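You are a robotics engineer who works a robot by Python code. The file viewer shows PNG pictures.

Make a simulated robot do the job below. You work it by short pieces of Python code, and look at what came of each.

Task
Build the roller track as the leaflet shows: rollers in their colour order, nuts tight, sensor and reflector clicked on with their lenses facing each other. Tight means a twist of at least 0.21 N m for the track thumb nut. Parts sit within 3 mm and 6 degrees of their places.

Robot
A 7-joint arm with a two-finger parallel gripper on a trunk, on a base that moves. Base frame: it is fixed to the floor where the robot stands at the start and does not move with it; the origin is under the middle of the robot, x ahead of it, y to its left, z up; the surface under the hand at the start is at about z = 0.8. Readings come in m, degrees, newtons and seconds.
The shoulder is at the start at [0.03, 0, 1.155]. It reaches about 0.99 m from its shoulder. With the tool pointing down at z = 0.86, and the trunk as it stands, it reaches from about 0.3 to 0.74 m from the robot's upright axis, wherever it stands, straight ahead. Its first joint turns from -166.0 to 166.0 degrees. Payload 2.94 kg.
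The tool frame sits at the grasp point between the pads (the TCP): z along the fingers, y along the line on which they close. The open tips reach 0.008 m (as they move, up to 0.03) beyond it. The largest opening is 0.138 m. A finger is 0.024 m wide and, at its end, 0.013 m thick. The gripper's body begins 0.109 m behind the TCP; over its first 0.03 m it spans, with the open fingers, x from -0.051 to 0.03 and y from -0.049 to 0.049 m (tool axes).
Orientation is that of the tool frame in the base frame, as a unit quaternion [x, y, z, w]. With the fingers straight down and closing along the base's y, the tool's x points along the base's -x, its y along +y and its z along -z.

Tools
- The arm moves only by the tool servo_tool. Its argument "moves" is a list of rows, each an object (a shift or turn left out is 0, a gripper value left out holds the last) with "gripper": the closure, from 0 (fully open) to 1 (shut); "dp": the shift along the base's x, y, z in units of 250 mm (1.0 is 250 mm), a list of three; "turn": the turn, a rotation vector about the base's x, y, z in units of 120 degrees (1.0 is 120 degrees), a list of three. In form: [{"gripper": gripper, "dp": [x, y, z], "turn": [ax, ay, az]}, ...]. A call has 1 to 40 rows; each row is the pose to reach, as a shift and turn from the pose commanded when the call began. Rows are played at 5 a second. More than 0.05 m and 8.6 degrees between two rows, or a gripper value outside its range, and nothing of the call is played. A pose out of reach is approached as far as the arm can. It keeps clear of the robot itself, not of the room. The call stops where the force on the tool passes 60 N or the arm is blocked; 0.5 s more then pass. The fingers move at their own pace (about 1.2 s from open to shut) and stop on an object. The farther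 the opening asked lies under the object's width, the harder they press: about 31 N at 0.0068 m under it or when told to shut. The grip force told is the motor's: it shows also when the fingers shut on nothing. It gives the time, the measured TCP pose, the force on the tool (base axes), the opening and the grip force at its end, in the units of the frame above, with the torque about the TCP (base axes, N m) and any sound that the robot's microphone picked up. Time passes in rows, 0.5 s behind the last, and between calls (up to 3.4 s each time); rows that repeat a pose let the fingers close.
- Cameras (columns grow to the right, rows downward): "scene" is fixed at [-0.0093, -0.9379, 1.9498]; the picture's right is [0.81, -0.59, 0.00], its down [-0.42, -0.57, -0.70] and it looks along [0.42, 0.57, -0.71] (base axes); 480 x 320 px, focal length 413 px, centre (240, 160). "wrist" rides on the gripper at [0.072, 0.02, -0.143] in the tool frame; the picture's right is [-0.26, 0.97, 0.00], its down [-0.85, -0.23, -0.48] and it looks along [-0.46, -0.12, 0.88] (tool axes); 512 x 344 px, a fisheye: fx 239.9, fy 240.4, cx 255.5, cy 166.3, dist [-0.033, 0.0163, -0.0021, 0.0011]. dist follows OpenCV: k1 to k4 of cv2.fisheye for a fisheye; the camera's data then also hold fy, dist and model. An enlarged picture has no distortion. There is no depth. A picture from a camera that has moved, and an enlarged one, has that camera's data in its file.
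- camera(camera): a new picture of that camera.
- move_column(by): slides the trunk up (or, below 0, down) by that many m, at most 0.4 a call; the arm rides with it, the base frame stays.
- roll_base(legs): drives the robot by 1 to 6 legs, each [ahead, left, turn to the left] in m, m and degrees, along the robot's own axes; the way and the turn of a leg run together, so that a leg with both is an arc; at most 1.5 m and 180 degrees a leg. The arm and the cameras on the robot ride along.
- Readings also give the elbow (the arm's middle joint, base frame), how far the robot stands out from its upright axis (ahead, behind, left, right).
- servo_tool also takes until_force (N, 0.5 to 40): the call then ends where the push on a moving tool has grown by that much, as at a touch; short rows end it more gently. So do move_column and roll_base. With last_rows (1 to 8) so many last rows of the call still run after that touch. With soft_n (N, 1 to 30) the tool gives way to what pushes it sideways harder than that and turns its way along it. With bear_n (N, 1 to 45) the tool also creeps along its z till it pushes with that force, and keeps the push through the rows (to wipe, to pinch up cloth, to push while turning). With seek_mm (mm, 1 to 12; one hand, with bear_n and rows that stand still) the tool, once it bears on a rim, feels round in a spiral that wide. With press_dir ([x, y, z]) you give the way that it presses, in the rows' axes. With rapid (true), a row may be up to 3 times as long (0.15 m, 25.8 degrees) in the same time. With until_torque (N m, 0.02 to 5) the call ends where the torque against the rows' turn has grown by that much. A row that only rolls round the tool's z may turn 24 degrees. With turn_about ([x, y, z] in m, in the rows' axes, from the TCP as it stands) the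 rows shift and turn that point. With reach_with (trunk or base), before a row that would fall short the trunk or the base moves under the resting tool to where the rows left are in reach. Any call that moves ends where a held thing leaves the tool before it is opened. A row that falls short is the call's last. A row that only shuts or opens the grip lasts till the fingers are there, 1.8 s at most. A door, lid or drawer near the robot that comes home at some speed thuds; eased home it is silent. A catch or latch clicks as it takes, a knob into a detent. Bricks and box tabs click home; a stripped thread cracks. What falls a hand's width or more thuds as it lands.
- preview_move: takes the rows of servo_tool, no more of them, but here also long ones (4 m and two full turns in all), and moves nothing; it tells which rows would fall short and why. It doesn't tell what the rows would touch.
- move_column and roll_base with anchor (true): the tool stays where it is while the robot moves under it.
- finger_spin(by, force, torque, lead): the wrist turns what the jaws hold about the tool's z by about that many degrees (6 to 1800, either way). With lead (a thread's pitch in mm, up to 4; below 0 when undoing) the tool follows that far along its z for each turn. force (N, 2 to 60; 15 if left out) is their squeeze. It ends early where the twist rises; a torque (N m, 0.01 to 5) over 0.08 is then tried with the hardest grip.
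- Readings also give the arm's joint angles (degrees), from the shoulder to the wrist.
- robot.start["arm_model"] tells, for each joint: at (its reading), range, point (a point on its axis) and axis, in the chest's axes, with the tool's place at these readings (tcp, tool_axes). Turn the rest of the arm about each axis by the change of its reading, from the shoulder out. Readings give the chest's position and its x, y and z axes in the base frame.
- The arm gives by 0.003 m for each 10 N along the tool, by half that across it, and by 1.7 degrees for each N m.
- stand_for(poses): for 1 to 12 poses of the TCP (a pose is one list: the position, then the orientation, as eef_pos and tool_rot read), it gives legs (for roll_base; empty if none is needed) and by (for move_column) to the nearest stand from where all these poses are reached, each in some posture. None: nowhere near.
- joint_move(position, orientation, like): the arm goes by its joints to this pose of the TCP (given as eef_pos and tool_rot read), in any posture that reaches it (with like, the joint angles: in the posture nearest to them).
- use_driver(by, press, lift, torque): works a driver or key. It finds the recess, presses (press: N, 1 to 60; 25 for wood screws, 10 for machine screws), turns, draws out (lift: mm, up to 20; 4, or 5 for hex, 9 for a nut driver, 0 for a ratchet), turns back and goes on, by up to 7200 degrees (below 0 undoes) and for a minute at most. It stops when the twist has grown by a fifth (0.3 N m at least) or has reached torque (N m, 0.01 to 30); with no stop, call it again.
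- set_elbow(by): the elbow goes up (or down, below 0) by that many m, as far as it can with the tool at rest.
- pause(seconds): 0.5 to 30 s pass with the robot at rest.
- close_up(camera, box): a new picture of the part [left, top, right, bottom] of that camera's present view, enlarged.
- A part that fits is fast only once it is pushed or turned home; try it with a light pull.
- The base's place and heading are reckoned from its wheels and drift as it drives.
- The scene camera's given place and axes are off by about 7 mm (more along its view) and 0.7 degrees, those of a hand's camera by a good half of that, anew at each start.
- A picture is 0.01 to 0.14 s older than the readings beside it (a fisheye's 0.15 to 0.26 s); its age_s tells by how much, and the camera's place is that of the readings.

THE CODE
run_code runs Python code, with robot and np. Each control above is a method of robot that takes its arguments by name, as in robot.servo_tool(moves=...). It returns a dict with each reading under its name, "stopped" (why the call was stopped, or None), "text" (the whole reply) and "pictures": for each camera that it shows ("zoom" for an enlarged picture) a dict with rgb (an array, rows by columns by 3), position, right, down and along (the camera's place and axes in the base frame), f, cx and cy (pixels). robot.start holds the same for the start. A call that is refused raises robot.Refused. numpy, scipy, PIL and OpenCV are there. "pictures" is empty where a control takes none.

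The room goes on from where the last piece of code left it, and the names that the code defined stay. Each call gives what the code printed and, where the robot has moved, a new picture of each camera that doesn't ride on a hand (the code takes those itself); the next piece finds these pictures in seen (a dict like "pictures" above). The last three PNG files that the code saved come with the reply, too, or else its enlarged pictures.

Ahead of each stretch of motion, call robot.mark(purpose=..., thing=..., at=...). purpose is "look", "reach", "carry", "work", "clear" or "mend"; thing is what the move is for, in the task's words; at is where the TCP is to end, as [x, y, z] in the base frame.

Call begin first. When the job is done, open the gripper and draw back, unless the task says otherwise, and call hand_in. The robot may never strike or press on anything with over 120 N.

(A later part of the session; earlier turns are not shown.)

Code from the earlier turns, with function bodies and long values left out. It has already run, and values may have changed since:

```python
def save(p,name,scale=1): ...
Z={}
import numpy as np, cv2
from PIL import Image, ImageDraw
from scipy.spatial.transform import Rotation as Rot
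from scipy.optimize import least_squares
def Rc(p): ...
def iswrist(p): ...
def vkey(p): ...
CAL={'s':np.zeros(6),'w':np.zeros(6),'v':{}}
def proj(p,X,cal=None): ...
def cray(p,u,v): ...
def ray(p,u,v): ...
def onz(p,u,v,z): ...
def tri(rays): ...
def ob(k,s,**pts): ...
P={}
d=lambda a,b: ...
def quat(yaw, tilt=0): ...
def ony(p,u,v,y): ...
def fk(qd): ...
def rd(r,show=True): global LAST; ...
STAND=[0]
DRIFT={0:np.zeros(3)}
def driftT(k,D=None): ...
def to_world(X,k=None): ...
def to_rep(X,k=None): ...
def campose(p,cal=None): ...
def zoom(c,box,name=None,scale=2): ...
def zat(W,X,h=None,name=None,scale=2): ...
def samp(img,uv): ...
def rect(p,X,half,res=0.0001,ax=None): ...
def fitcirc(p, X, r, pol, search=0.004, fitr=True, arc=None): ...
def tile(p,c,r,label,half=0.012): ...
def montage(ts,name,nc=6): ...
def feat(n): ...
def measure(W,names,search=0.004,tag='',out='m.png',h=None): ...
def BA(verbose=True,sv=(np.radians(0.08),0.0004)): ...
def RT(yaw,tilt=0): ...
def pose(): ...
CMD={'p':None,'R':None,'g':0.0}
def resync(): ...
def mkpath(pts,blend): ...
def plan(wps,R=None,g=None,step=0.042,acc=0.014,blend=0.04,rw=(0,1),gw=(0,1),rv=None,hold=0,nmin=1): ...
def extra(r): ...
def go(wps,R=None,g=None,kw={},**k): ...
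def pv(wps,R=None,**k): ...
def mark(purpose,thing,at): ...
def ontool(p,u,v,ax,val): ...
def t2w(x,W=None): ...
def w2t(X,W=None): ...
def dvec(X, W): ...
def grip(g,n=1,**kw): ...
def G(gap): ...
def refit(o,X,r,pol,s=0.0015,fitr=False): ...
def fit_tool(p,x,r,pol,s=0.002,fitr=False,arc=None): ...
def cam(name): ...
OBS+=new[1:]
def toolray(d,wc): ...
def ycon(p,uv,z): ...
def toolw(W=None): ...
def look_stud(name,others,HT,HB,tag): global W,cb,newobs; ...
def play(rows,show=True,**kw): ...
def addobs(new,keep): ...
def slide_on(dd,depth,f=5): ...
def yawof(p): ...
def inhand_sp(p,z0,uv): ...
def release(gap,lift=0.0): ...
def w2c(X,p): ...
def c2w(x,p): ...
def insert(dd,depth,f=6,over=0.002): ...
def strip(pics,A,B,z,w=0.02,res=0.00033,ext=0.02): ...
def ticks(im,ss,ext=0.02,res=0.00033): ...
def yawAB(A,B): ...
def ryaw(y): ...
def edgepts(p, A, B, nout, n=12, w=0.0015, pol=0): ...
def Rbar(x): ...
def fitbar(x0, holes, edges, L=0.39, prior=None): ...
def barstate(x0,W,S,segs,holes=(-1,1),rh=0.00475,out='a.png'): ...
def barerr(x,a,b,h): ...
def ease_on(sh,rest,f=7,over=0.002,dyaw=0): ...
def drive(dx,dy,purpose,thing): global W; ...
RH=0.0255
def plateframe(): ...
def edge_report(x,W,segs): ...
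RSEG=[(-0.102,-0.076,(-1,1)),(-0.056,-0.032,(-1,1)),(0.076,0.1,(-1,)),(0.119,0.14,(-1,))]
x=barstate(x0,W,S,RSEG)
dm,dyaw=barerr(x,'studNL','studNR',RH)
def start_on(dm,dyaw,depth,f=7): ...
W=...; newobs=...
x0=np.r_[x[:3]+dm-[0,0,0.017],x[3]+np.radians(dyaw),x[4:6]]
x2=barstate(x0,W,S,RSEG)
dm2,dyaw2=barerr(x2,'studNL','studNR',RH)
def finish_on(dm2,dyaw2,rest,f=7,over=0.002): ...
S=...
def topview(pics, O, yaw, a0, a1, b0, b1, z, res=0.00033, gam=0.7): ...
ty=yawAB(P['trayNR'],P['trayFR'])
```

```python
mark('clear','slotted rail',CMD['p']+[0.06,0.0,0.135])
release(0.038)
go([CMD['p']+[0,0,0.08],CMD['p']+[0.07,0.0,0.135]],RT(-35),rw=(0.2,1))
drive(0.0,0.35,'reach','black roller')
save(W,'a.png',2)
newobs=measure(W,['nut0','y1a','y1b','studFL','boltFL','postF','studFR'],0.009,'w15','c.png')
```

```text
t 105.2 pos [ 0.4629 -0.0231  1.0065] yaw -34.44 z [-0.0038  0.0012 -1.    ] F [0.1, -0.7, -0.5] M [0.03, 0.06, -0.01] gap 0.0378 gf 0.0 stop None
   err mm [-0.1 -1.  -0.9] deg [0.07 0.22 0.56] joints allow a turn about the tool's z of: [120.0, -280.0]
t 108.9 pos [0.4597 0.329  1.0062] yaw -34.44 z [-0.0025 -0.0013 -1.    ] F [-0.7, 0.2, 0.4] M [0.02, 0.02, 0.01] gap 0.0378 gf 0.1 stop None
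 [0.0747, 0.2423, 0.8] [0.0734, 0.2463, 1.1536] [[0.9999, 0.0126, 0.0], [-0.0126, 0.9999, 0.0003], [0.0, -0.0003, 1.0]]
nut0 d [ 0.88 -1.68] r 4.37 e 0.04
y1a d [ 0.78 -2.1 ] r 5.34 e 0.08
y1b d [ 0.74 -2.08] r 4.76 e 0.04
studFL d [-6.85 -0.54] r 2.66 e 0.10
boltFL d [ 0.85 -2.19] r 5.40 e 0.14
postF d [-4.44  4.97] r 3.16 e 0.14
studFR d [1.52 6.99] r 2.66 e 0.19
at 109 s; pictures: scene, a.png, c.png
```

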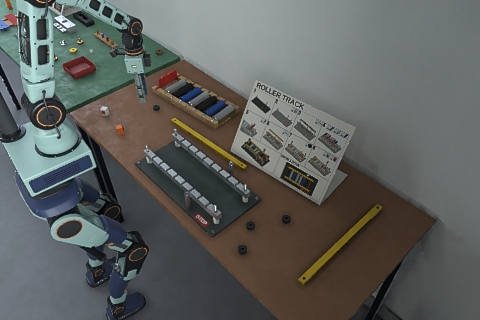

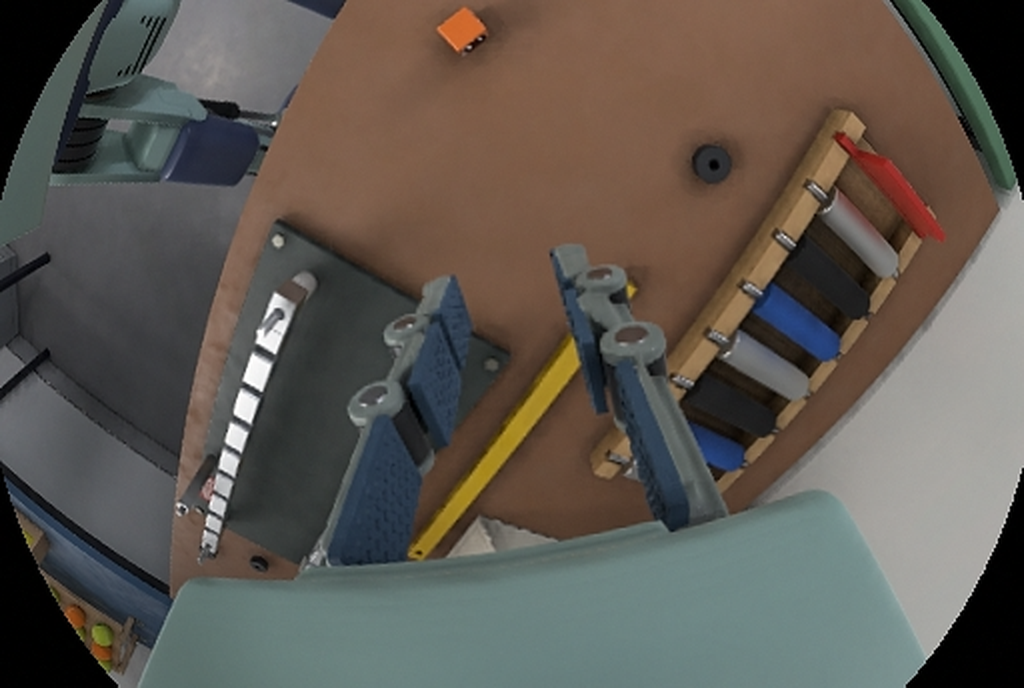

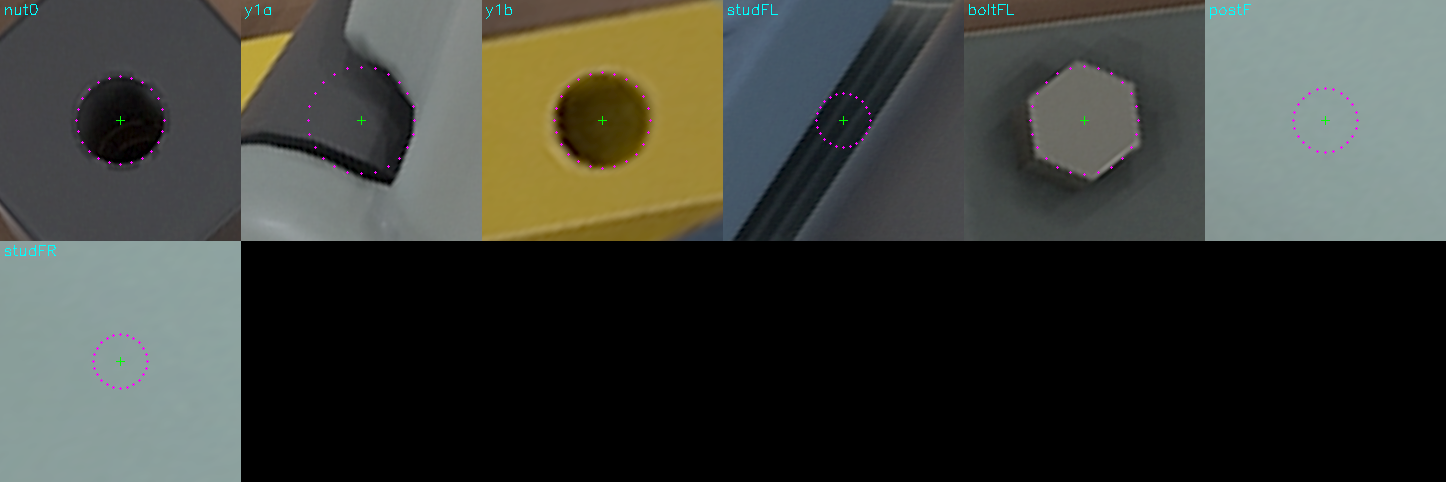

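```python
n2=measure(W,['boltNL','postN','nut3'],0.004,'w15','c.png')
addobs(newobs+n2,['nut0','y1b','boltFL','boltNL','postN']); print({k:np.round(DRIFT[k]*[1e3,1e3,57.3],2).tolist() for k in DRIFT})
def cmdcheck(W):
    p,R=toolw(W); Rd=driftT(STAND[0])[0]
    dp=Rd.T@(p-to_world(CMD['p'])); dr=(Rot.from_matrix(Rd.T@R)*CMD['R'].inv()).as_rotvec()
    print('true-cmd mm',np.round(dp*1e3,2),'deg',np.round(np.degrees(dr),2)); return dp,dr
dp,dr=cmdcheck(W)
S=cam('scene')
ty=yawAB(P['trayNR'],P['trayFR']); te=np.array([np.cos(np.radians(ty)),np.sin(np.radians(ty)),0]); tn=np.array([-te[1],te[0],0])
def trayC(i,z=0.821): return np.r_[(P['trayNR']+0.077*te+(0.025+0.05*(i-1))*tn)[:2],z]
def cyl_edges(p,C,e,r,a0,a1,n=8,w=0.003,sides=(-1,1)):
    R,o=campose(p); d=C-o; d-=e*(d@e); dist=np.linalg.norm(d); d/=dist; s=np.cross(e,d); out=[]
    for sg in sides:
        nn=sg*s*np.sqrt(1-(r/dist)**2)-d*r/dist
        out+=[(p,uv,sg) for uv in edgepts(p,C+e*a0+nn*r,C+e*a1+nn*r,nn,n,w,0)]
    return out
def fitcyl(E,C,e,r,fitr=True,pz=None):
    n=np.cross([0,0,1],e); rays=[ray(p,*uv) for p,uv,_ in E]; sg=np.array([0.0001 if iswrist(p) else 0.0002 for p,_,_ in E])
    def un(x): 
        ee=e+x[2]*n+np.array([0,0,x[3]]); return C+x[0]*n+[0,0,x[1]],ee/np.linalg.norm(ee)
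    def res(x):
        c,ee=un(x); out=[]
        for o,d in rays:
            m=np.cross(d,ee); m/=np.linalg.norm(m); out.append(abs((c-o)@m)-x[4])
        return np.r_[np.array(out)/sg,x[3]/0.004,(x[4]-r)/(0.002 if fitr else 0.00002),x[1]/(pz or 0.004)]
    so=least_squares(res,[0,0,0,0,r],x_scale=0.001,loss='cauchy'); c,ee=un(so.x)
    return c,ee,so.x[4],np.median(np.abs(so.fun[:-3]))
for i in [2,4,5,7]:
    C=trayC(i); pics=[zat(S,C),Z['w0b']]+([zat(W,C)] if i in(4,5,7) else [])
    if i in (5,7): pics.pop(1)
    E=sum([cyl_edges(p,C,te,0.0145,-0.04,0.04) for p in pics],[])
    c,e,r,m=fitcyl(E,C,te,0.0145); print(i,'off n %.2f z %.4f'%((c-C)@tn*1e3,c[2]),'yaw %.2f'%np.degrees(np.arctan2(e[1],e[0])),'r %.2f'%(r*1e3),m,len(E))
c0,eu,ev=plateframe(); ZR=P['lab1'][2]+0.030+0.025; print(ZR)
p=zat(S,c0-0.067*eu-0.066*ev+[0,0,ZR-c0[2]])
X=c0-0.077*eu-0.066*ev; X[2]=ZR-0.01
im=rect(p,X,0.03,0.0001,(-ev,np.array([0,0,-1.])))
p=zat(S,trayC(4)); X=trayC(4)-0.077*te; X[2]=P['trayNR'][2]-0.01
im2=rect(p,X,0.03,0.0001,(-tn,np.array([0,0,-1.])))
Image.fromarray(np.clip(255*(np.hstack([im,im2])/255.)**0.7,0,255).astype(np.uint8)).save('a.png')
```

```text
boltNL d [ 0.49 -2.69] r 5.21 e 0.14
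postN d [ 0.43 -2.66] r 2.76 e 0.06
nut3 d [-0.26 -1.16] r 5.36 e 0.16
wrist [-0.2413  0.0189  0.2955] [-0.2542 -0.5162 -1.1069] view [-0.0563 -0.0315  0.0166] [ 0.0051 -0.0077 -0.7988]
{0: [0.0, -0.0, 0.0], 1: [-1.52, -0.13, 0.21], 2: [3.21, -3.28, 0.3], 3: [0.52, -0.77, 0.27]}
true-cmd mm [-0.82  0.96 -0.67] deg [-0.16  0.29  0.61]
2 off n -0.14 z 0.8211 yaw 12.50 r 15.00 0.5884898469191635 32
4 off n -0.01 z 0.8206 yaw 12.50 r 15.00 0.7788541182100587 45
5 off n 0.14 z 0.8209 yaw 12.50 r 15.00 0.1822300420898683 32
7 off n 0.28 z 0.8211 yaw 12.49 r 15.02 0.192715437325134 27
0.8618419045260894
at 109 s; pictures: c.png, a.png
```

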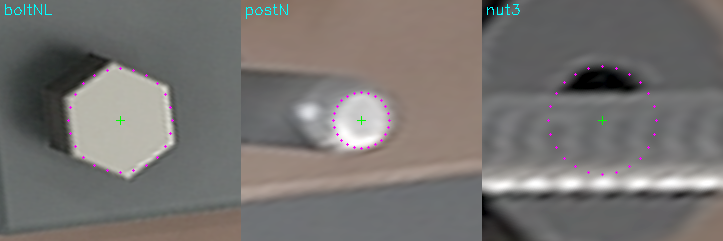

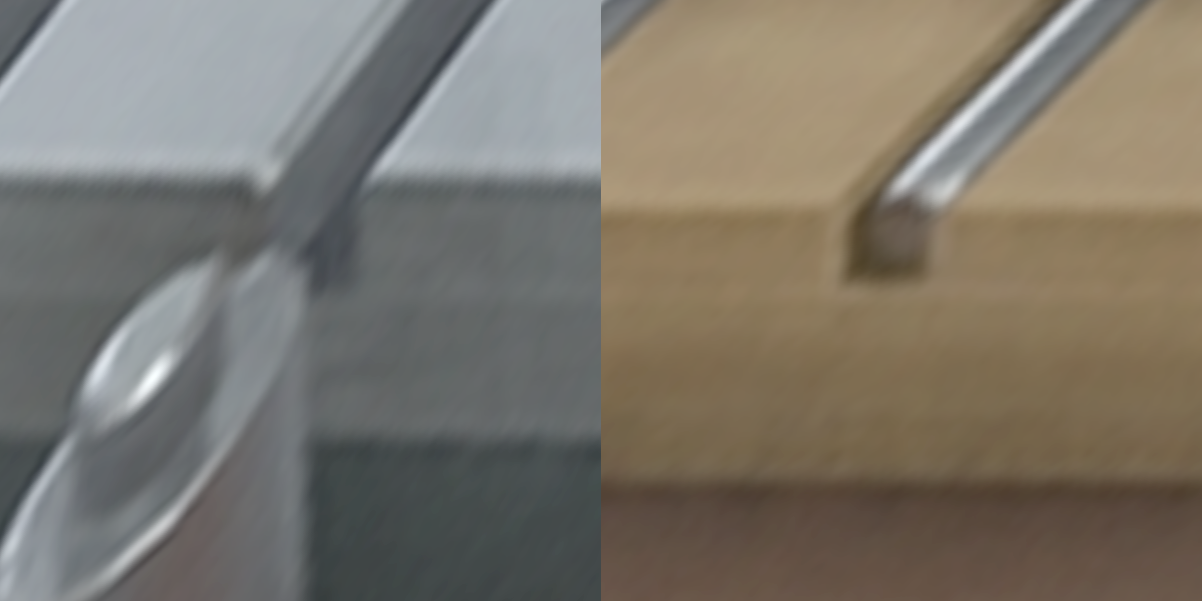

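```python
CMD['R']=Rot.from_euler('z',0.55,degrees=True)*CMD['R']; CMD['p']=CMD['p']+[-0.0004,0.0005,-0.0003]
ty=12.5
Rn=RT(ryaw(ty)); tg=to_rep(trayC(3,0.875))
wps=[tg+[0,0,0.07],tg]
r=pv(wps,Rn,rw=(0,0.8),blend=0.06)
if 'every row' in r['text']:
    mark('reach','black roller',tg-[0,0,0.03])
    go(wps,Rn,g=G(0.0372),rw=(0,0.8),blend=0.06); print(LAST['joint angles'])
    W=cam('wrist'); save(W,'b.png',2); cmdcheck(W)
```

```text
every row is in reach
t 111.6 pos [0.7374 0.3251 0.8741] yaw 12.40 z [-0.0038 -0.0024 -1.    ] F [0.5, -0.6, -0.6] M [-0.02, 0.04, 0.0] gap 0.0378 gf 0.0 stop None
   err mm [-0.1 -0.1 -0.9] deg [-0.14  0.22  0.17] joints allow a turn about the tool's z of: [200.0, -190.0]
[2.0, 60.6, 16.5, 63.3, -17.0, 58.7, 3.8]
true-cmd mm [-1.83 -0.17 -0.59] deg [-0.45  0.4  -0.1 ]
at 112 s; pictures: scene, b.png
```

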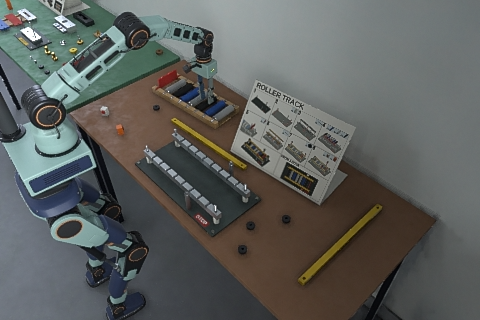

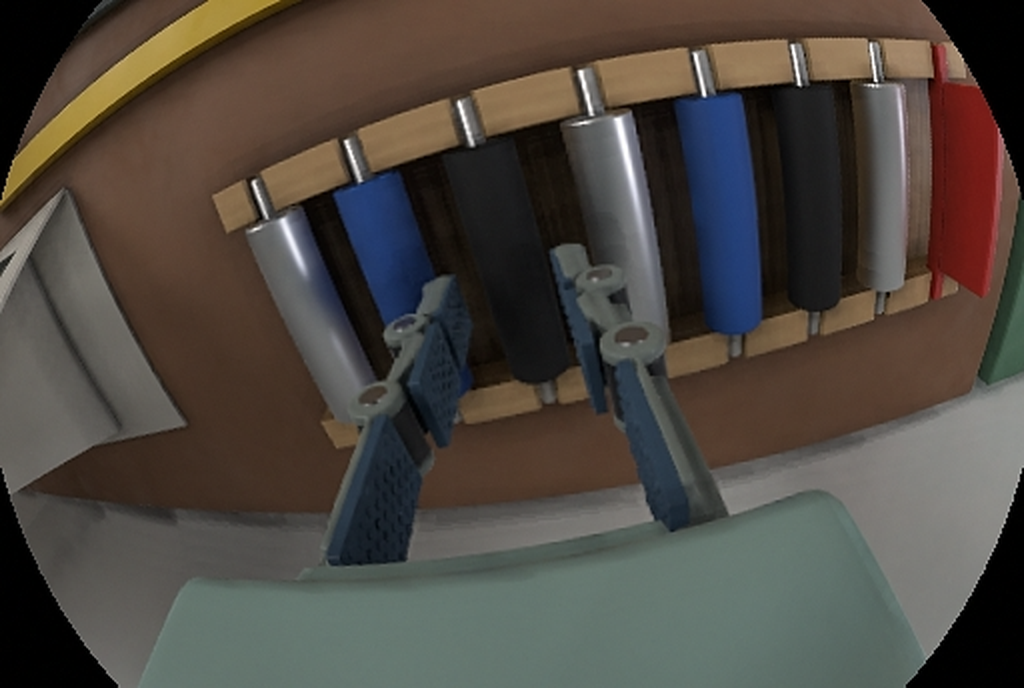

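```python
lib5=r'''
def inview(W,X,m=8):
    u,v=proj(W,X); 
    return m<u<512-m and m<v<255 and np.hypot(u-255.5,v-166.3)<250
def viewfit(W,lines,circ=[],out=None,w0=0.003,verbose=True):
    # lines: (A,B,nout or None,r,pol); r>0: cylinder silhouettes (sides in pol); circ: names
    k=vkey(W); CAL['v'].setdefault(k,np.zeros(6))
    lines=[l for l in lines if inview(W,(l[0]+l[1])/2)]; circ=[n for n in circ if inview(W,P[n])]
    pics=[]; use=[]
    def getpic(X,A=None,B=None):
        for p in pics:
            uv=proj(p,np.array([X] if A is None else [A,B]))
            if uv.min()>50 and uv.max()<462: return p
        pics.append(zat(W,X,42)); return pics[-1]
    lp=[getpic((l[0]+l[1])/2,l[0],l[1]) for l in lines]; cp=[getpic(P[n]) for n in circ]
    for w in (w0,0.0012,0.0007):
        E=[]
        for (A,B,nout,r,pol),p in zip(lines,lp):
            e=(B-A)/np.linalg.norm(B-A)
            if r>0: E+=[(p,uv,A,e,r) for _,uv,_ in cyl_edges(p,A,e,r,0,np.linalg.norm(B-A),5,w,pol)]
            else: E+=[(p,uv,A,e,0) for uv in edgepts(p,A,B,nout,4,w,pol)]
        Cc=[]
        for n,p in zip(circ,cp):
            r0,pol=feat(n); c,r,er=fitcirc(p,P[n],r0,pol,w)
            if er<(0.16 if n.startswith('bolt') else 0.08) and abs(r-r0)<0.0004: Cc.append((p,proj(p,c),P[n],n))
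        D=np.array([cray(p,*uv) for p,uv,_,_,_ in E]).reshape(-1,3); AA=np.array([x[2] for x in E]).reshape(-1,3); EE=np.array([x[3] for x in E]).reshape(-1,3); RR=np.array([x[4] for x in E])
        DC=np.array([cray(p,*uv) for p,uv,_,_ in Cc]).reshape(-1,3); XC=np.array([x[2] for x in Cc]).reshape(-1,3)
        def res(v):
            CAL['v'][k]=v; R,o=campose(W); m=np.cross(D@R.T,EE); m/=np.linalg.norm(m,axis=1)[:,None]; d=((AA-o)*m).sum(1)
            return np.r_[np.where(RR>0,np.abs(d)-RR,d)/0.0003,np.cross(XC-o,DC@R.T).ravel()/0.00015]
        f=lambda v:np.r_[res(v),v[:3]/np.radians(0.25),v[3:]/0.0013]
        so=least_squares(f,CAL['v'][k].copy(),x_scale=0.001,loss='cauchy'); CAL['v'][k]=so.x.copy()
    rr=np.abs(so.fun[:len(E)])*0.3; sd=np.sqrt(np.diag(np.linalg.pinv(so.jac.T@so.jac)))
    ok=len(E)+6*len(Cc)>=20 and (len(E)==0 or np.median(rr)<0.25)
    if verbose: print('viewfit edges',len(E),'med %.2f'%(np.median(rr) if len(E) else 0),'out',int((rr>0.6).sum()),'circ',[c[3] for c in Cc],np.round(np.linalg.norm(so.fun[len(E):-6].reshape(-1,3),axis=1)*0.15,2),'v',np.round(np.degrees(so.x[:3]),2),np.round(so.x[3:]*1e3,2),'sd',np.round(sd[3:]*1e3,2),ok)
    if out:
        im=cv2.resize(W['rgb'],None,fx=2,fy=2,interpolation=cv2.INTER_CUBIC)
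        for (p,uv,_,_,_),q in zip(E,rr):
            o,d=ray(p,*uv); u,v=proj(W,o+d*0.2); cv2.circle(im,(int(2*u+1),int(2*v+1)),2,(0,255,0) if q<0.6 else (255,0,0),-1)
        Image.fromarray(im[:580]).save(out)
    return ok
'''
open('lib5.py','w').write(lib5); exec(lib5)
T0=P['trayNR'].copy(); ty=12.5; te=np.array([np.cos(np.radians(ty)),np.sin(np.radians(ty)),0]); tn=np.array([-te[1],te[0],0])
def trayC(i,z=0.821): return np.r_[(T0+0.077*te+(0.0248+0.05007*(i-1))*tn)[:2],z]
INTRAY={1:'grey',2:'blue',3:'black',4:'grey',5:'blue',6:'black',7:'grey'}
def traylines(skip=()):
    L=[]
    for i in range(7):
        b0=0.035+0.05*i;b1=b0+0.03
        L.append((T0+0.02*te+b0*tn,T0+0.02*te+b1*tn,te,0,-1))
        L.append((T0+0.154*te+b0*tn,T0+0.154*te+b1*tn,te,0,-1))
    L.append((T0+0.003*te,T0+0.017*te,-tn,0,-1)); L.append((T0+0.137*te,T0+0.151*te,-tn,0,-1))
    for i,c in INTRAY.items():
        if c!='black' and i not in skip:
            L.append((trayC(i)-0.045*te,trayC(i)-0.015*te,None,0.015,(-1,1))); L.append((trayC(i)+0.015*te,trayC(i)+0.045*te,None,0.015,(-1,1)))
    return L
viewfit(W,traylines(),out='a.png'); cmdcheck(W); print(w2t(trayC(3),W)*1e3)
```

```text
viewfit edges 139 med 0.11 out 0 circ [] [] v [-0.11  0.65  0.17] [ 5.4  -0.74  1.56] sd [0.41 0.26 0.18] True
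true-cmd mm [ 1.94 -0.98  0.14] deg [-0.56  1.06  0.08]
[ 0.7255  1.7023 54.1594]
at 112 s; pictures: a.png
```

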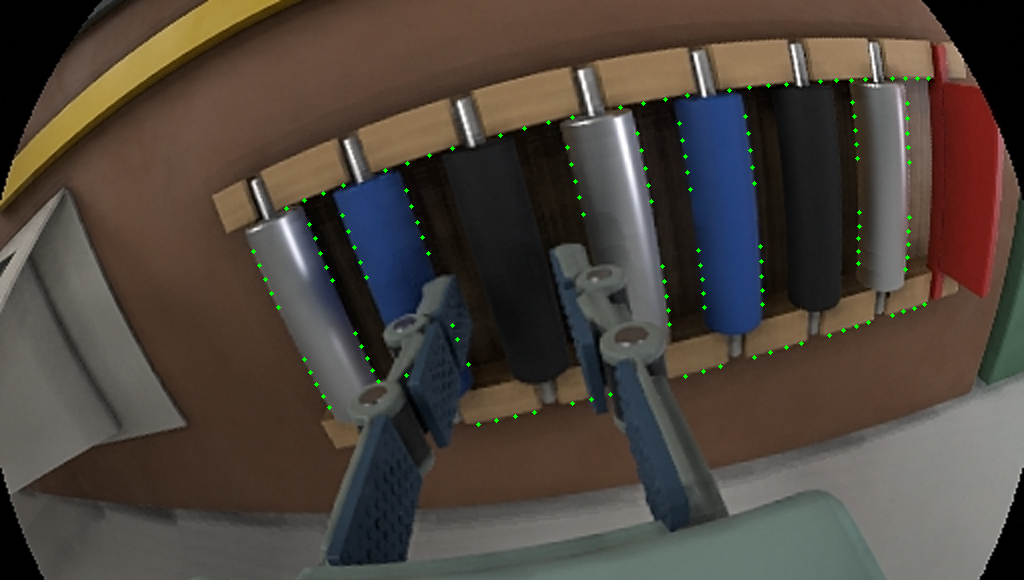

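```python
dd=dvec(trayC(3,0.8445),W); print(dd)
tg=CMD['p']+dd
BIAS_T=tg-to_rep(trayC(3,0.8445)); print(BIAS_T)
rows=plan([CMD['p']+dd*[1,1,0.2],tg],step=0.02,acc=0.008)
rows+=[dict(rows[-1],gripper=G(0.021))]*2
play(rows); INTRAY.pop(3)
W=cam('wrist'); save(W,'b.png',2); Z['h1']=zat(W,t2w([0.05,0,0.02],W),45,'a.png',1.5);  Z['h2']=zat(W,t2w([-0.045,0,0.02],W),35,'c.png',1.5)
```

```text
[-0.0021  0.001  -0.0306]
[-0.0019  0.001  -0.0001]
t 113.5 pos [0.7346 0.3251 0.8438] yaw 12.40 z [-0.0035 -0.0044 -1.    ] F [-0.7, -2.0, 0.6] M [-0.05, -0.07, -0.03] gap 0.0296 gf 24.4 stop None
   err mm [-0.8 -1.1 -0.6] deg [-0.25  0.2   0.17] mean force: [-0.34, -1.58, 0.17] | joints allow a turn about the tool's z of: [200.0, -190.0]
at 114 s; pictures: scene, b.png, a.png, c.png
```

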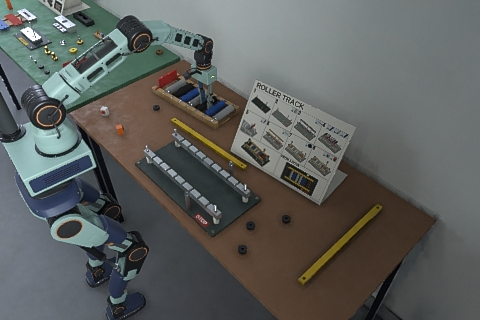

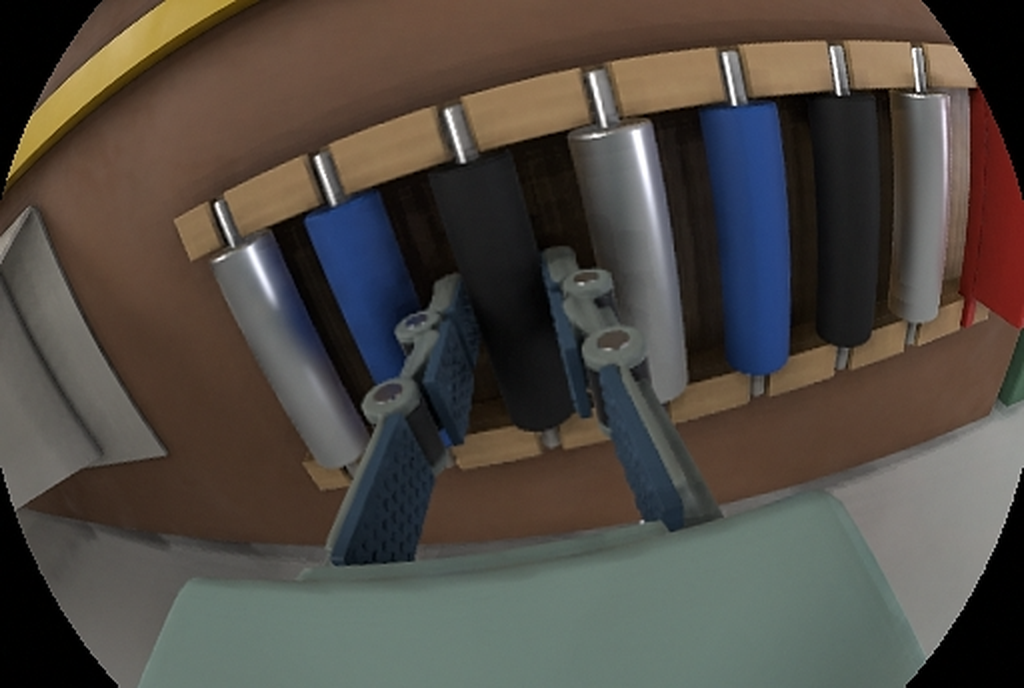

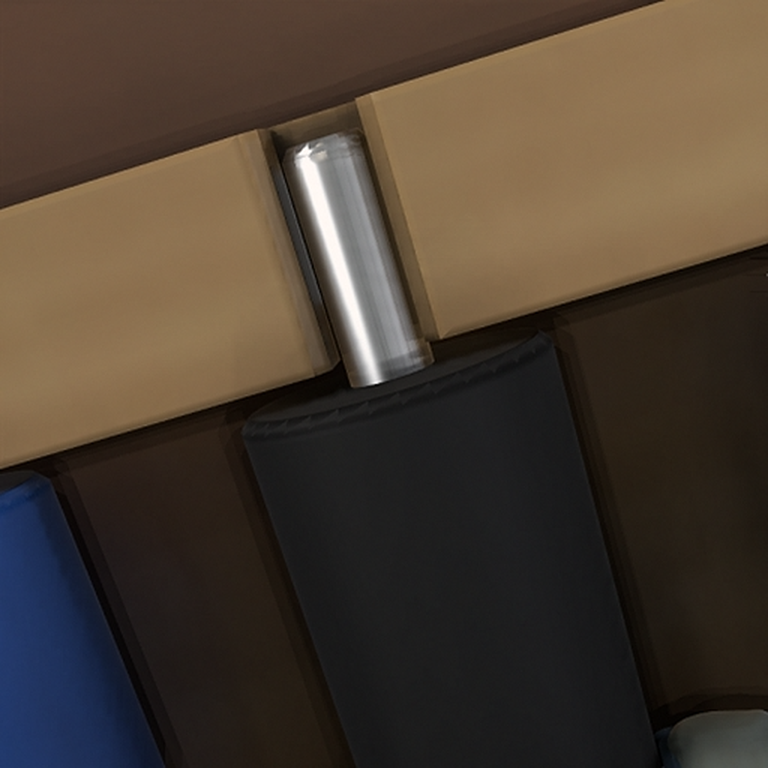

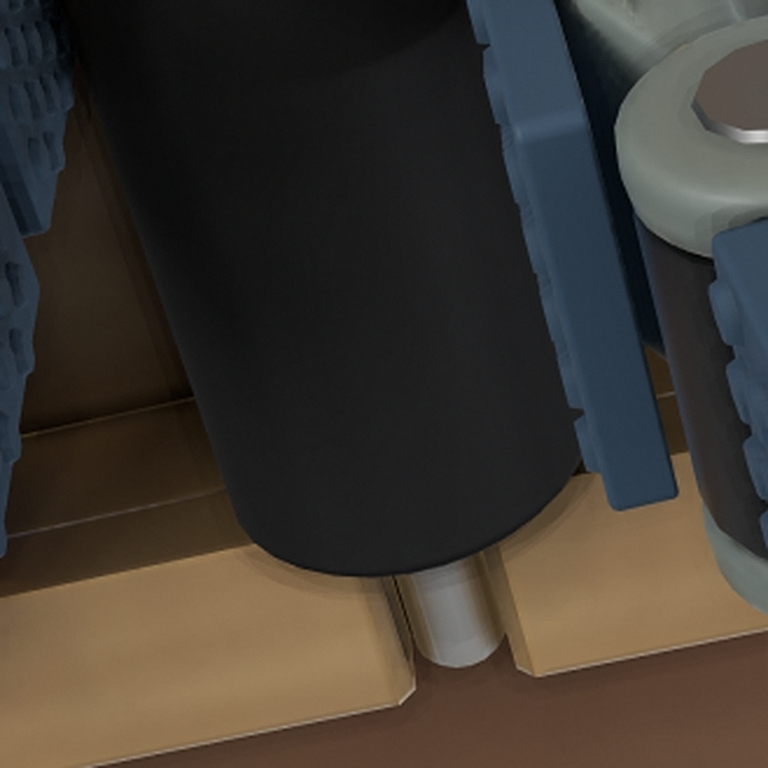

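```python
def traylines(skip=()):
    L=[]
    for i in range(7):
        b0=0.035+0.05*i;b1=b0+0.03
        L.append((T0+0.02*te+b0*tn,T0+0.02*te+b1*tn,te,0,-1))
    for i,c in INTRAY.items():
        if c!='black' and i not in skip:
            L.append((trayC(i)-0.045*te,trayC(i)-0.015*te,None,0.015,(-1,1))); L.append((trayC(i)+0.015*te,trayC(i)+0.045*te,None,0.015,(-1,1)))
    for i in range(1,9):
        for a in (0.0,0.134):
            b=0.0248+0.05007*(i-1)
            for sg in (-1,1): L.append((T0+(a+0.003)*te+(b+sg*0.0058)*tn,T0+(a+0.017)*te+(b+sg*0.0058)*tn,-sg*tn,0,-1))
    return L
viewfit(W,traylines(),out='a.png'); cmdcheck(W)
HR=w2t(trayC(3),W); HE=w2t(trayC(3)+te,W)-HR; print('in hand',HR*1e3,HE)
c0,eu,ev=plateframe(); ZR=0.8632; ZA=0.856; PY=np.degrees(np.arctan2(eu[1],eu[0]))
def slotC(j,z): return np.r_[(c0+(0.154-0.044*(j-1))*ev)[:2],z]
def pl(u,v,z): return np.r_[(c0+u*eu+v*ev)[:2],z]
def raillines():
    L=[]
    for uc in (-0.067,0.067):
        for k in range(-4,5):
            v0,v1=0.044*k-0.012,0.044*k+0.012
            if abs(k)==4: v0,v1=0.044*k-0.010,0.044*k+0.008*1
            for sg in (-1,1): L.append((pl(uc+sg*0.0099,v0,ZR),pl(uc+sg*0.0099,v1,ZR),sg*eu,0,-1))
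    return L
Rn=RT(ryaw(PY)); tg=to_rep(slotC(7,0.885))-Rn.apply(HR)
wps=[CMD['p']+[0,0,0.125],tg+[0,0,0.06],tg]
kw_=dict(rw=(0.15,0.85),blend=0.06)
r=pv(wps,Rn,**kw_)
if 'every row' in r['text'] and np.linalg.norm(HR-[0,0,0.0235])<0.005:
    mark('carry','black roller',tg-[0,0,0.029])
    go(wps,Rn,**kw_); print(LAST['joint angles'])
    W=cam('wrist'); save(W,'b.png',2)
    viewfit(W,raillines(),['studNL','studNR','studFL','studFR','postN','postF','boltNL','boltNR','boltFR','boltFL','y1b','nut1','nut2','nut3'],out='c.png'); cmdcheck(W)
    print((slotC(7,ZA)-t2w(HR,W))*1e3)
```

```text
viewfit edges 183 med 0.07 out 1 circ [] [] v [-0.19  0.02  0.19] [ 2.77  0.93 -0.33] sd [0.23 0.14 0.13] True
true-cmd mm [ 1.08 -1.1  -0.73] deg [-0.65  0.3   0.07]
in hand [-1.0315  0.1648 22.6225] [-1.     -0.0013 -0.0076]
every row is in reach
t 117.7 pos [ 0.4716 -0.1234  0.9069] yaw 6.54 z [-0.0076 -0.0064 -0.9999] F [0.4, 0.6, -1.2] M [0.01, -0.01, -0.02] gap 0.0296 gf 24.6 stop None
   err mm [-1.   1.6 -0.7] deg [-0.37  0.44 -0.1 ] joints allow a turn about the tool's z of: [270.0, -160.0]
[55.2, 40.4, 13.1, 96.7, -12.8, 44.4, -41.8]
viewfit edges 113 med 0.15 out 0 circ ['studNR', 'postN', 'boltNR', 'nut1', 'nut2', 'nut3'] [0.75 0.88 0.37 0.05 0.18 0.18] v [ 0.12 -0.17  0.23] [ 1.04 -1.89  2.07] sd [0.36 0.19 0.26] True
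true-cmd mm [-1.17 -0.02  1.32] deg [-0.36  0.32 -0.02]
[  1.2907   0.1677 -30.3139]
at 118 s; pictures: scene, a.png, b.png, c.png
```

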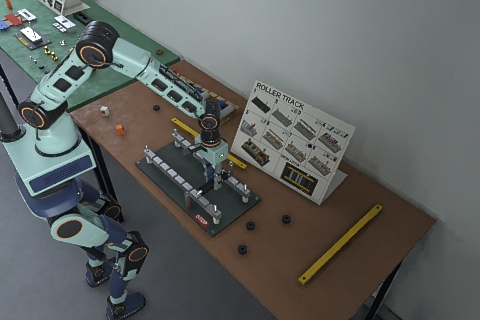

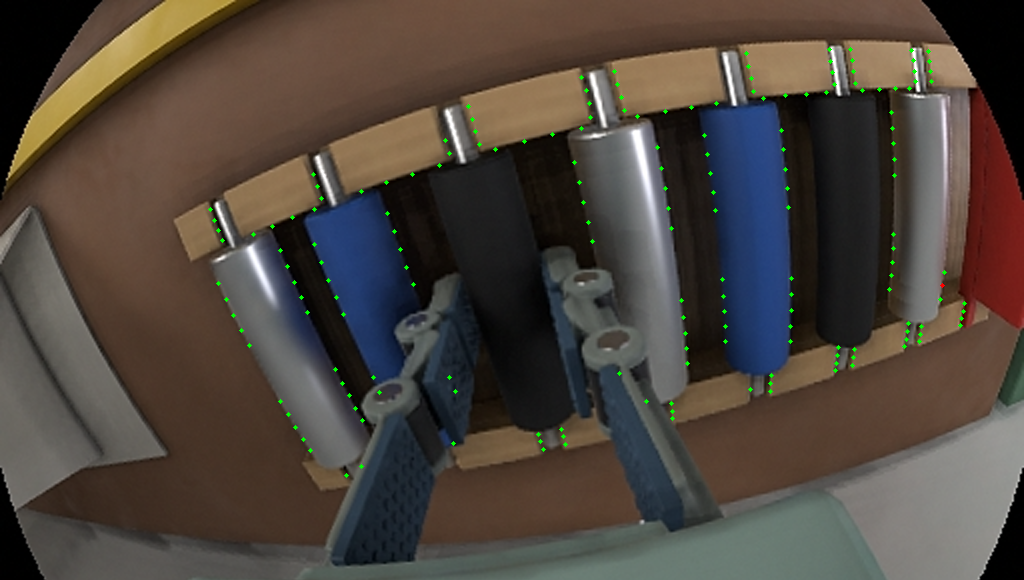

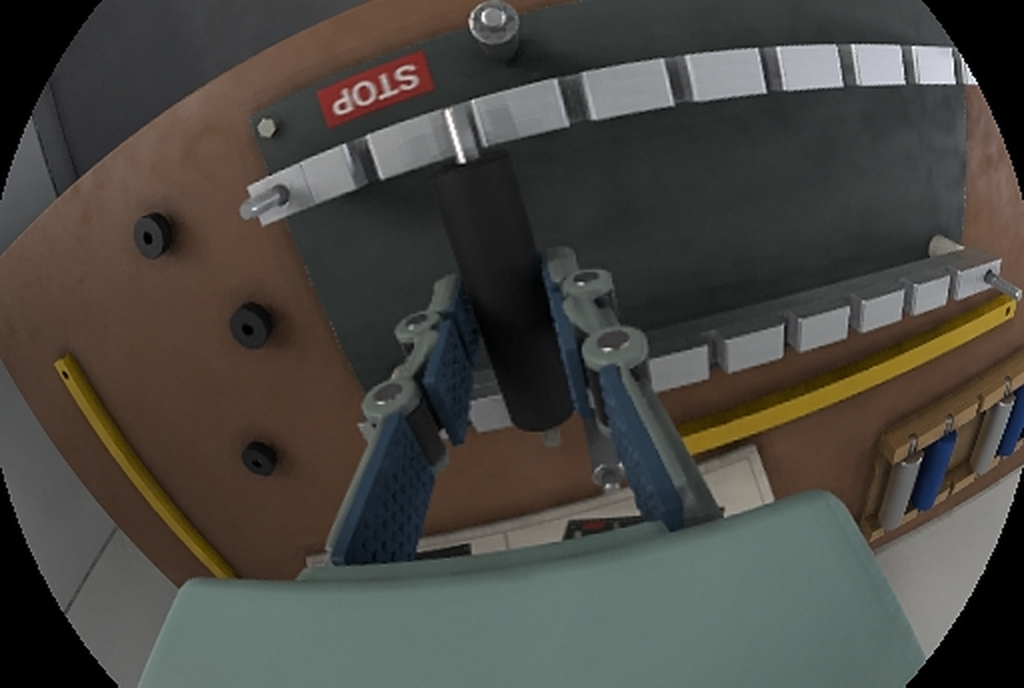

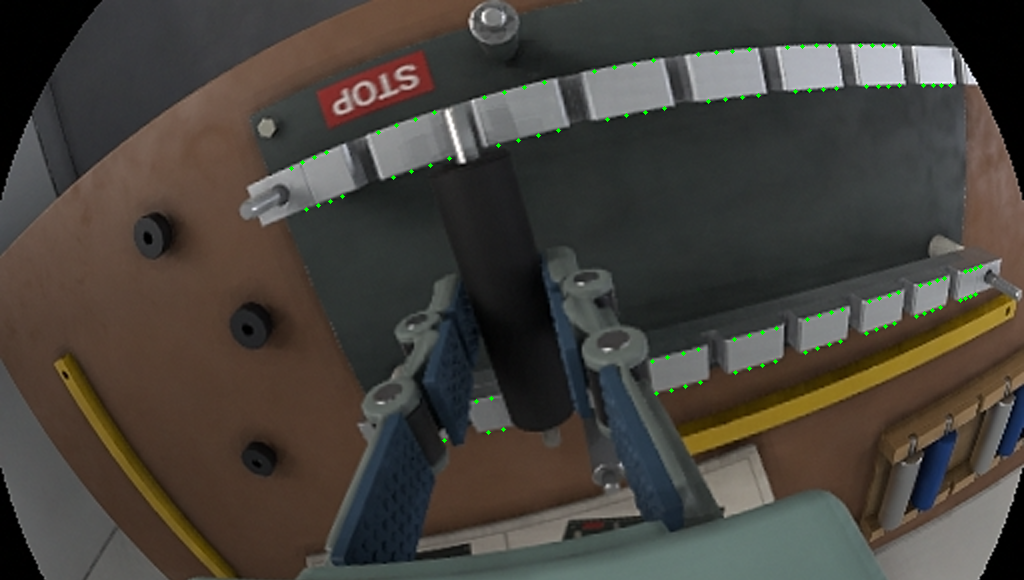

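```python
CIRC=['studNL','studNR','studFL','studFR','postN','postF','boltNL','boltNR','boltFR','boltFL','y1a','y1b','nut0','nut1','nut2','nut3']
newobs=measure(W,['studNR','postN','boltNR','nut1','nut2','nut3','postF','y1a','studFL','y2a'],0.002,'w16','a.png')
```

```text
studNR d [-0.71 -0.43] r 2.97 e 0.02
postN d [-0.91 -0.06] r 3.03 e 0.03
boltNR d [-0.39  0.02] r 5.22 e 0.13
nut1 d [-0.09  0.07] r 4.44 e 0.05
nut2 d [ 0.18 -0.16] r 4.40 e 0.07
nut3 d [-0.27  0.02] r 4.56 e 0.05
postF d [-0.26  0.99] r 3.43 e 0.09
y1a d [0.5  4.98] r 4.86 e 0.05
studFL d [-2.84 -0.04] r 2.22 e 0.13
y2a d [0.07 0.52] r 4.76 e 0.07
at 118 s; pictures: a.png
```

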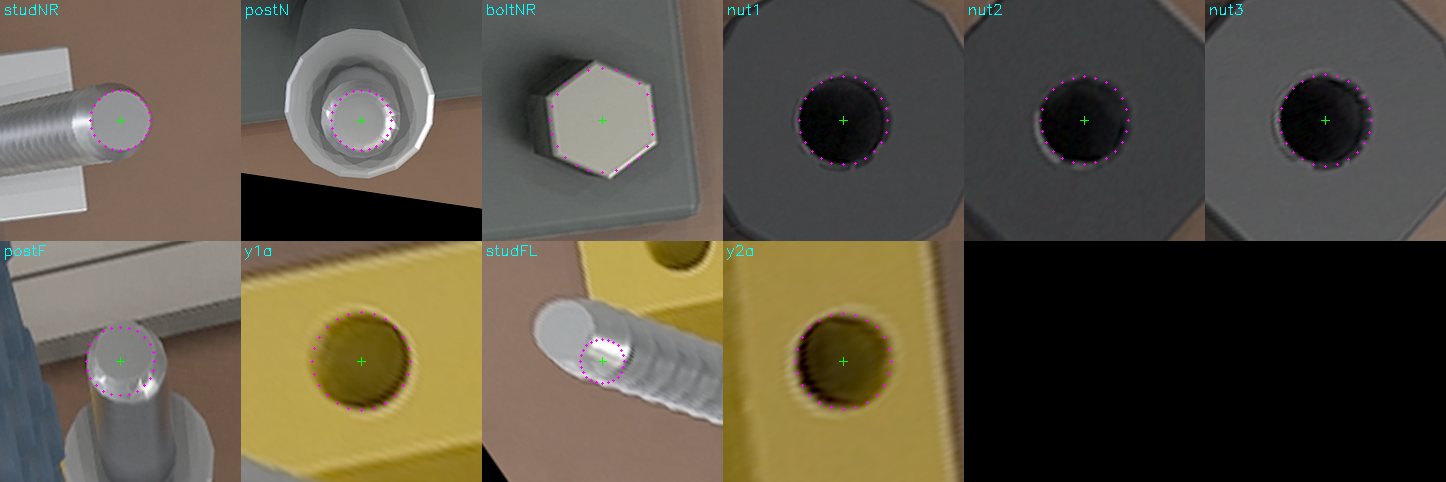

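```python
addobs(newobs,['studNR','postN','boltNR','nut1','nut2','nut3','y1a','y2a']); cmdcheck(W)
c0,eu,ev=plateframe(); PY=np.degrees(np.arctan2(eu[1],eu[0])); print(c0,PY,P['lab1'])
S=cam('scene')
def uvz(X): return np.array([(X-c0)@eu,(X-c0)@ev,X[2]])
def meas_line(p,A,B,nout,z,pol=-1,w=0.0015):
    pts=[uvz(onz(p,*q,z)) for q in edgepts(p,A,B,nout,6,w,pol)]
    return np.round(np.median(pts,0)[:2]*1e3,2) if pts else None
ZR=P['lab1'][2]+0.056
for uc,ks in [(-0.067,[-3,-2,0,2]),(0.067,[0,2])]:
    for k in ks:
        p=zat(W,pl(uc,0.044*k,ZR),42)
        a=[meas_line(p,pl(uc+sg*0.01,0.044*k-0.012,ZR),pl(uc+sg*0.01,0.044*k+0.012,ZR),sg*eu,ZR) for sg in (-1,1)]
        b=[meas_line(p,pl(uc-0.007,0.044*k+sg*0.0164,ZR),pl(uc+0.007,0.044*k+sg*0.0164,ZR),sg*ev,ZR) for sg in (-1,1)]
        print(uc,k,'u',[None if q is None else q[0] for q in a],'v',[None if q is None else round(q[1]-44*k,2) for q in b])
for uc in (-0.067,0.067):
    for sv in (-1,1):
        p=zat(S,pl(uc,sv*0.195,ZR))
        print('scene',uc,sv,[meas_line(p,pl(uc+sg*0.01,sv*0.183,ZR),pl(uc+sg*0.01,sv*0.207,ZR),sg*eu,ZR) for sg in (-1,1)],meas_line(p,pl(uc-0.007,sv*0.21,ZR),pl(uc+0.007,sv*0.21,ZR),sv*ev,ZR))
Image.fromarray(topview([zat(W,pl(-0.067,-0.13,ZR),45),zat(W,pl(-0.067,-0.07,ZR),45)],c0,PY,-0.09,-0.04,-0.17,-0.04,ZR,0.0001)).save('a.png')
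```

```text
wrist [-0.2388  0.0092  0.3116] [-0.303  -0.6309 -1.1785] view [-0.0415 -0.037   0.0021] [ 0.4094 -0.5126  1.1653]
true-cmd mm [-2.18  0.66  0.27] deg [-0.52  0.45 -0.25]
[ 0.4624 -0.0144  0.8932] 6.884239401662919 [ 0.3754 -0.2115  0.8068]
-0.067 -3 u [np.float64(-76.23), np.float64(-56.24)] v [np.float64(-17.54), np.float64(17.66)]
-0.067 -2 u [np.float64(-76.16), np.float64(-56.12)] v [np.float64(-16.67), np.float64(17.15)]
-0.067 0 u [np.float64(-76.14), np.float64(-56.12)] v [None, np.float64(16.45)]
-0.067 2 u [np.float64(-76.01), np.float64(-56.04)] v [np.float64(-15.99), np.float64(15.96)]
0.067 0 u [np.float64(56.92), np.float64(77.0)] v [np.float64(-16.38), np.float64(16.52)]
0.067 2 u [np.float64(57.0), np.float64(77.05)] v [np.float64(-16.29), np.float64(15.93)]
scene -0.067 -1 [array([ -76.49, -195.  ]), array([ -56.51, -195.  ])] [ -67.   -210.69]
scene -0.067 1 [array([-76., 195.]), array([-56.31, 195.  ])] [-67.   209.78]
scene 0.067 -1 [array([  56.83, -195.  ]), array([  76.69, -197.4 ])] [  67.   -210.64]
scene 0.067 1 [array([ 57.08, 195.  ]), array([ 76.87, 195.  ])] [ 65.6  209.83]
at 118 s; pictures: a.png
```

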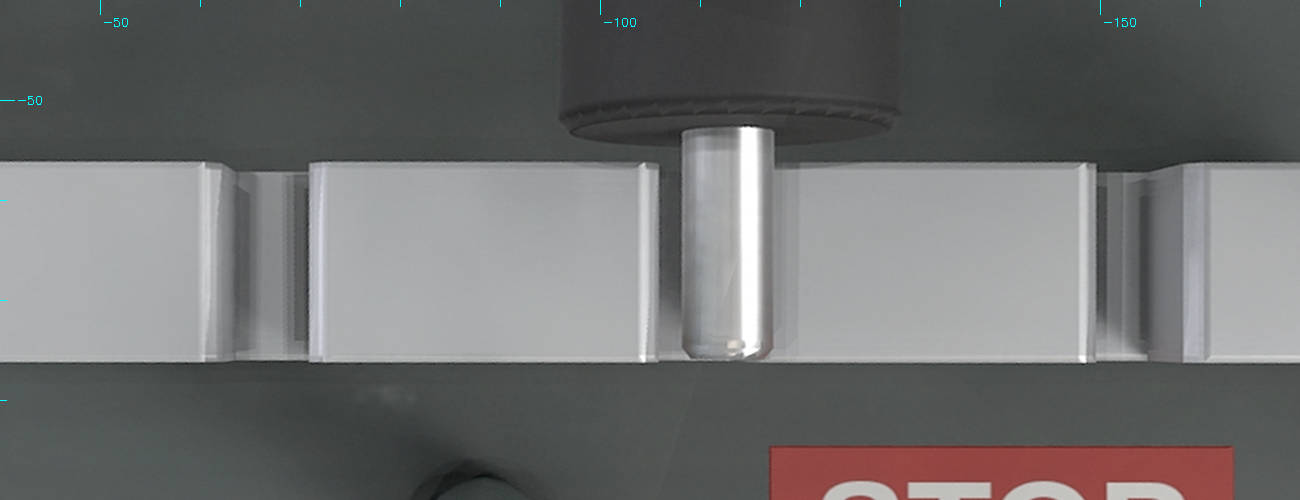

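```python
RU={-1:-0.0662,1:0.067}; VOFF=-0.0003; ZA=ZR-0.007
def slotC(j,z): return pl(0.0004,0.154-0.044*(j-1)+VOFF,z)
def raillines():
    L=[]
    for s_ in (-1,1):
        uc=RU[s_]
        for k in range(-4,5):
            v0,v1=0.044*k-0.012,0.044*k+0.012
            if abs(k)==4: v0,v1=0.044*k-0.010,0.044*k+0.008
            for sg in (-1,1): L.append((pl(uc+sg*0.01,v0,ZR),pl(uc+sg*0.01,v1,ZR),sg*eu,0,-1))
    return L
viewfit(W,raillines(),CIRC)
dm=slotC(7,ZA)-t2w(HR,W); print(dm*1e3)
ex=toolw(W)[1]@HE; dyaw=PY-np.degrees(np.arctan2(ex[1],ex[0])); print(dyaw,ex)
def lower_in(dm,dyaw,f=5,over=0.0025):
    dd=driftT(STAND[0])[0].T@dm; xy=CMD['p'][:2]+dd[:2]; R0=CMD['R']; z0=CMD['p'][2]
    zs=[-0.002,dd[2]/2,dd[2]-over]
    rows=[{'dp':[dd[0]/0.25,dd[1]/0.25,z/0.25],'turn':[0,0,dyaw/120],'gripper':CMD['g']} for z in zs]
    r=play(rows,until_force=f); CMD['p'][:2]=xy; CMD['R']=Rot.from_euler('z',dyaw,degrees=True)*R0
    print('went %.4f of %.4f'%(z0-pose()[0][2],-dd[2])); return r
if np.linalg.norm(dm[:2])<0.004:
    lower_in(dm,dyaw)
    W=cam('wrist'); zat(W,t2w([0.05,0,0.02],W),45,'a.png',1.5)
    S=cam('scene'); zat(S,slotC(7,ZA),name='b.png')
    viewfit(W,raillines(),CIRC); print((t2w(HR,W)-slotC(7,ZA))*1e3)
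```

```text
viewfit edges 114 med 0.04 out 1 circ ['studNR', 'postN', 'boltNR', 'y1a', 'nut1', 'nut3'] [0.12 0.03 0.02 0.08 0.21 0.11] v [-0.05 -0.06  0.01] [ 0.29 -0.5   1.17] sd [0.24 0.16 0.16] True
[  0.8008  -0.0789 -29.4523]
0.15270224964334211 [ 0.9931  0.1172 -0.0009]
t 119.9 pos [ 0.4735 -0.1252  0.8784] yaw 6.88 z [ 0.  0. -1.] F [-0.6, -0.3, -1.5] M [0.01, 0.0, -0.06] gap 0.0296 gf 25.0 stop stopped in row 3: the force on the tool changed by as much as was asked; the commanded pose now lies on the row's line, as far along as the tool got
    joints allow a turn about the tool's z of: [270.0, -160.0] | 
went 0.0292 of 0.0295
viewfit edges 111 med 0.04 out 0 circ ['studNR', 'boltNR', 'boltFR', 'nut1', 'nut2'] [0.09 0.06 0.41 0.13 0.07] v [-0.04 -0.01  0.08] [-1.42 -0.46 -0.84] sd [0.19 0.28 0.21] True
[ 0.9346  0.1118 -0.6524]
at 120 s; pictures: scene, a.png, b.png
```

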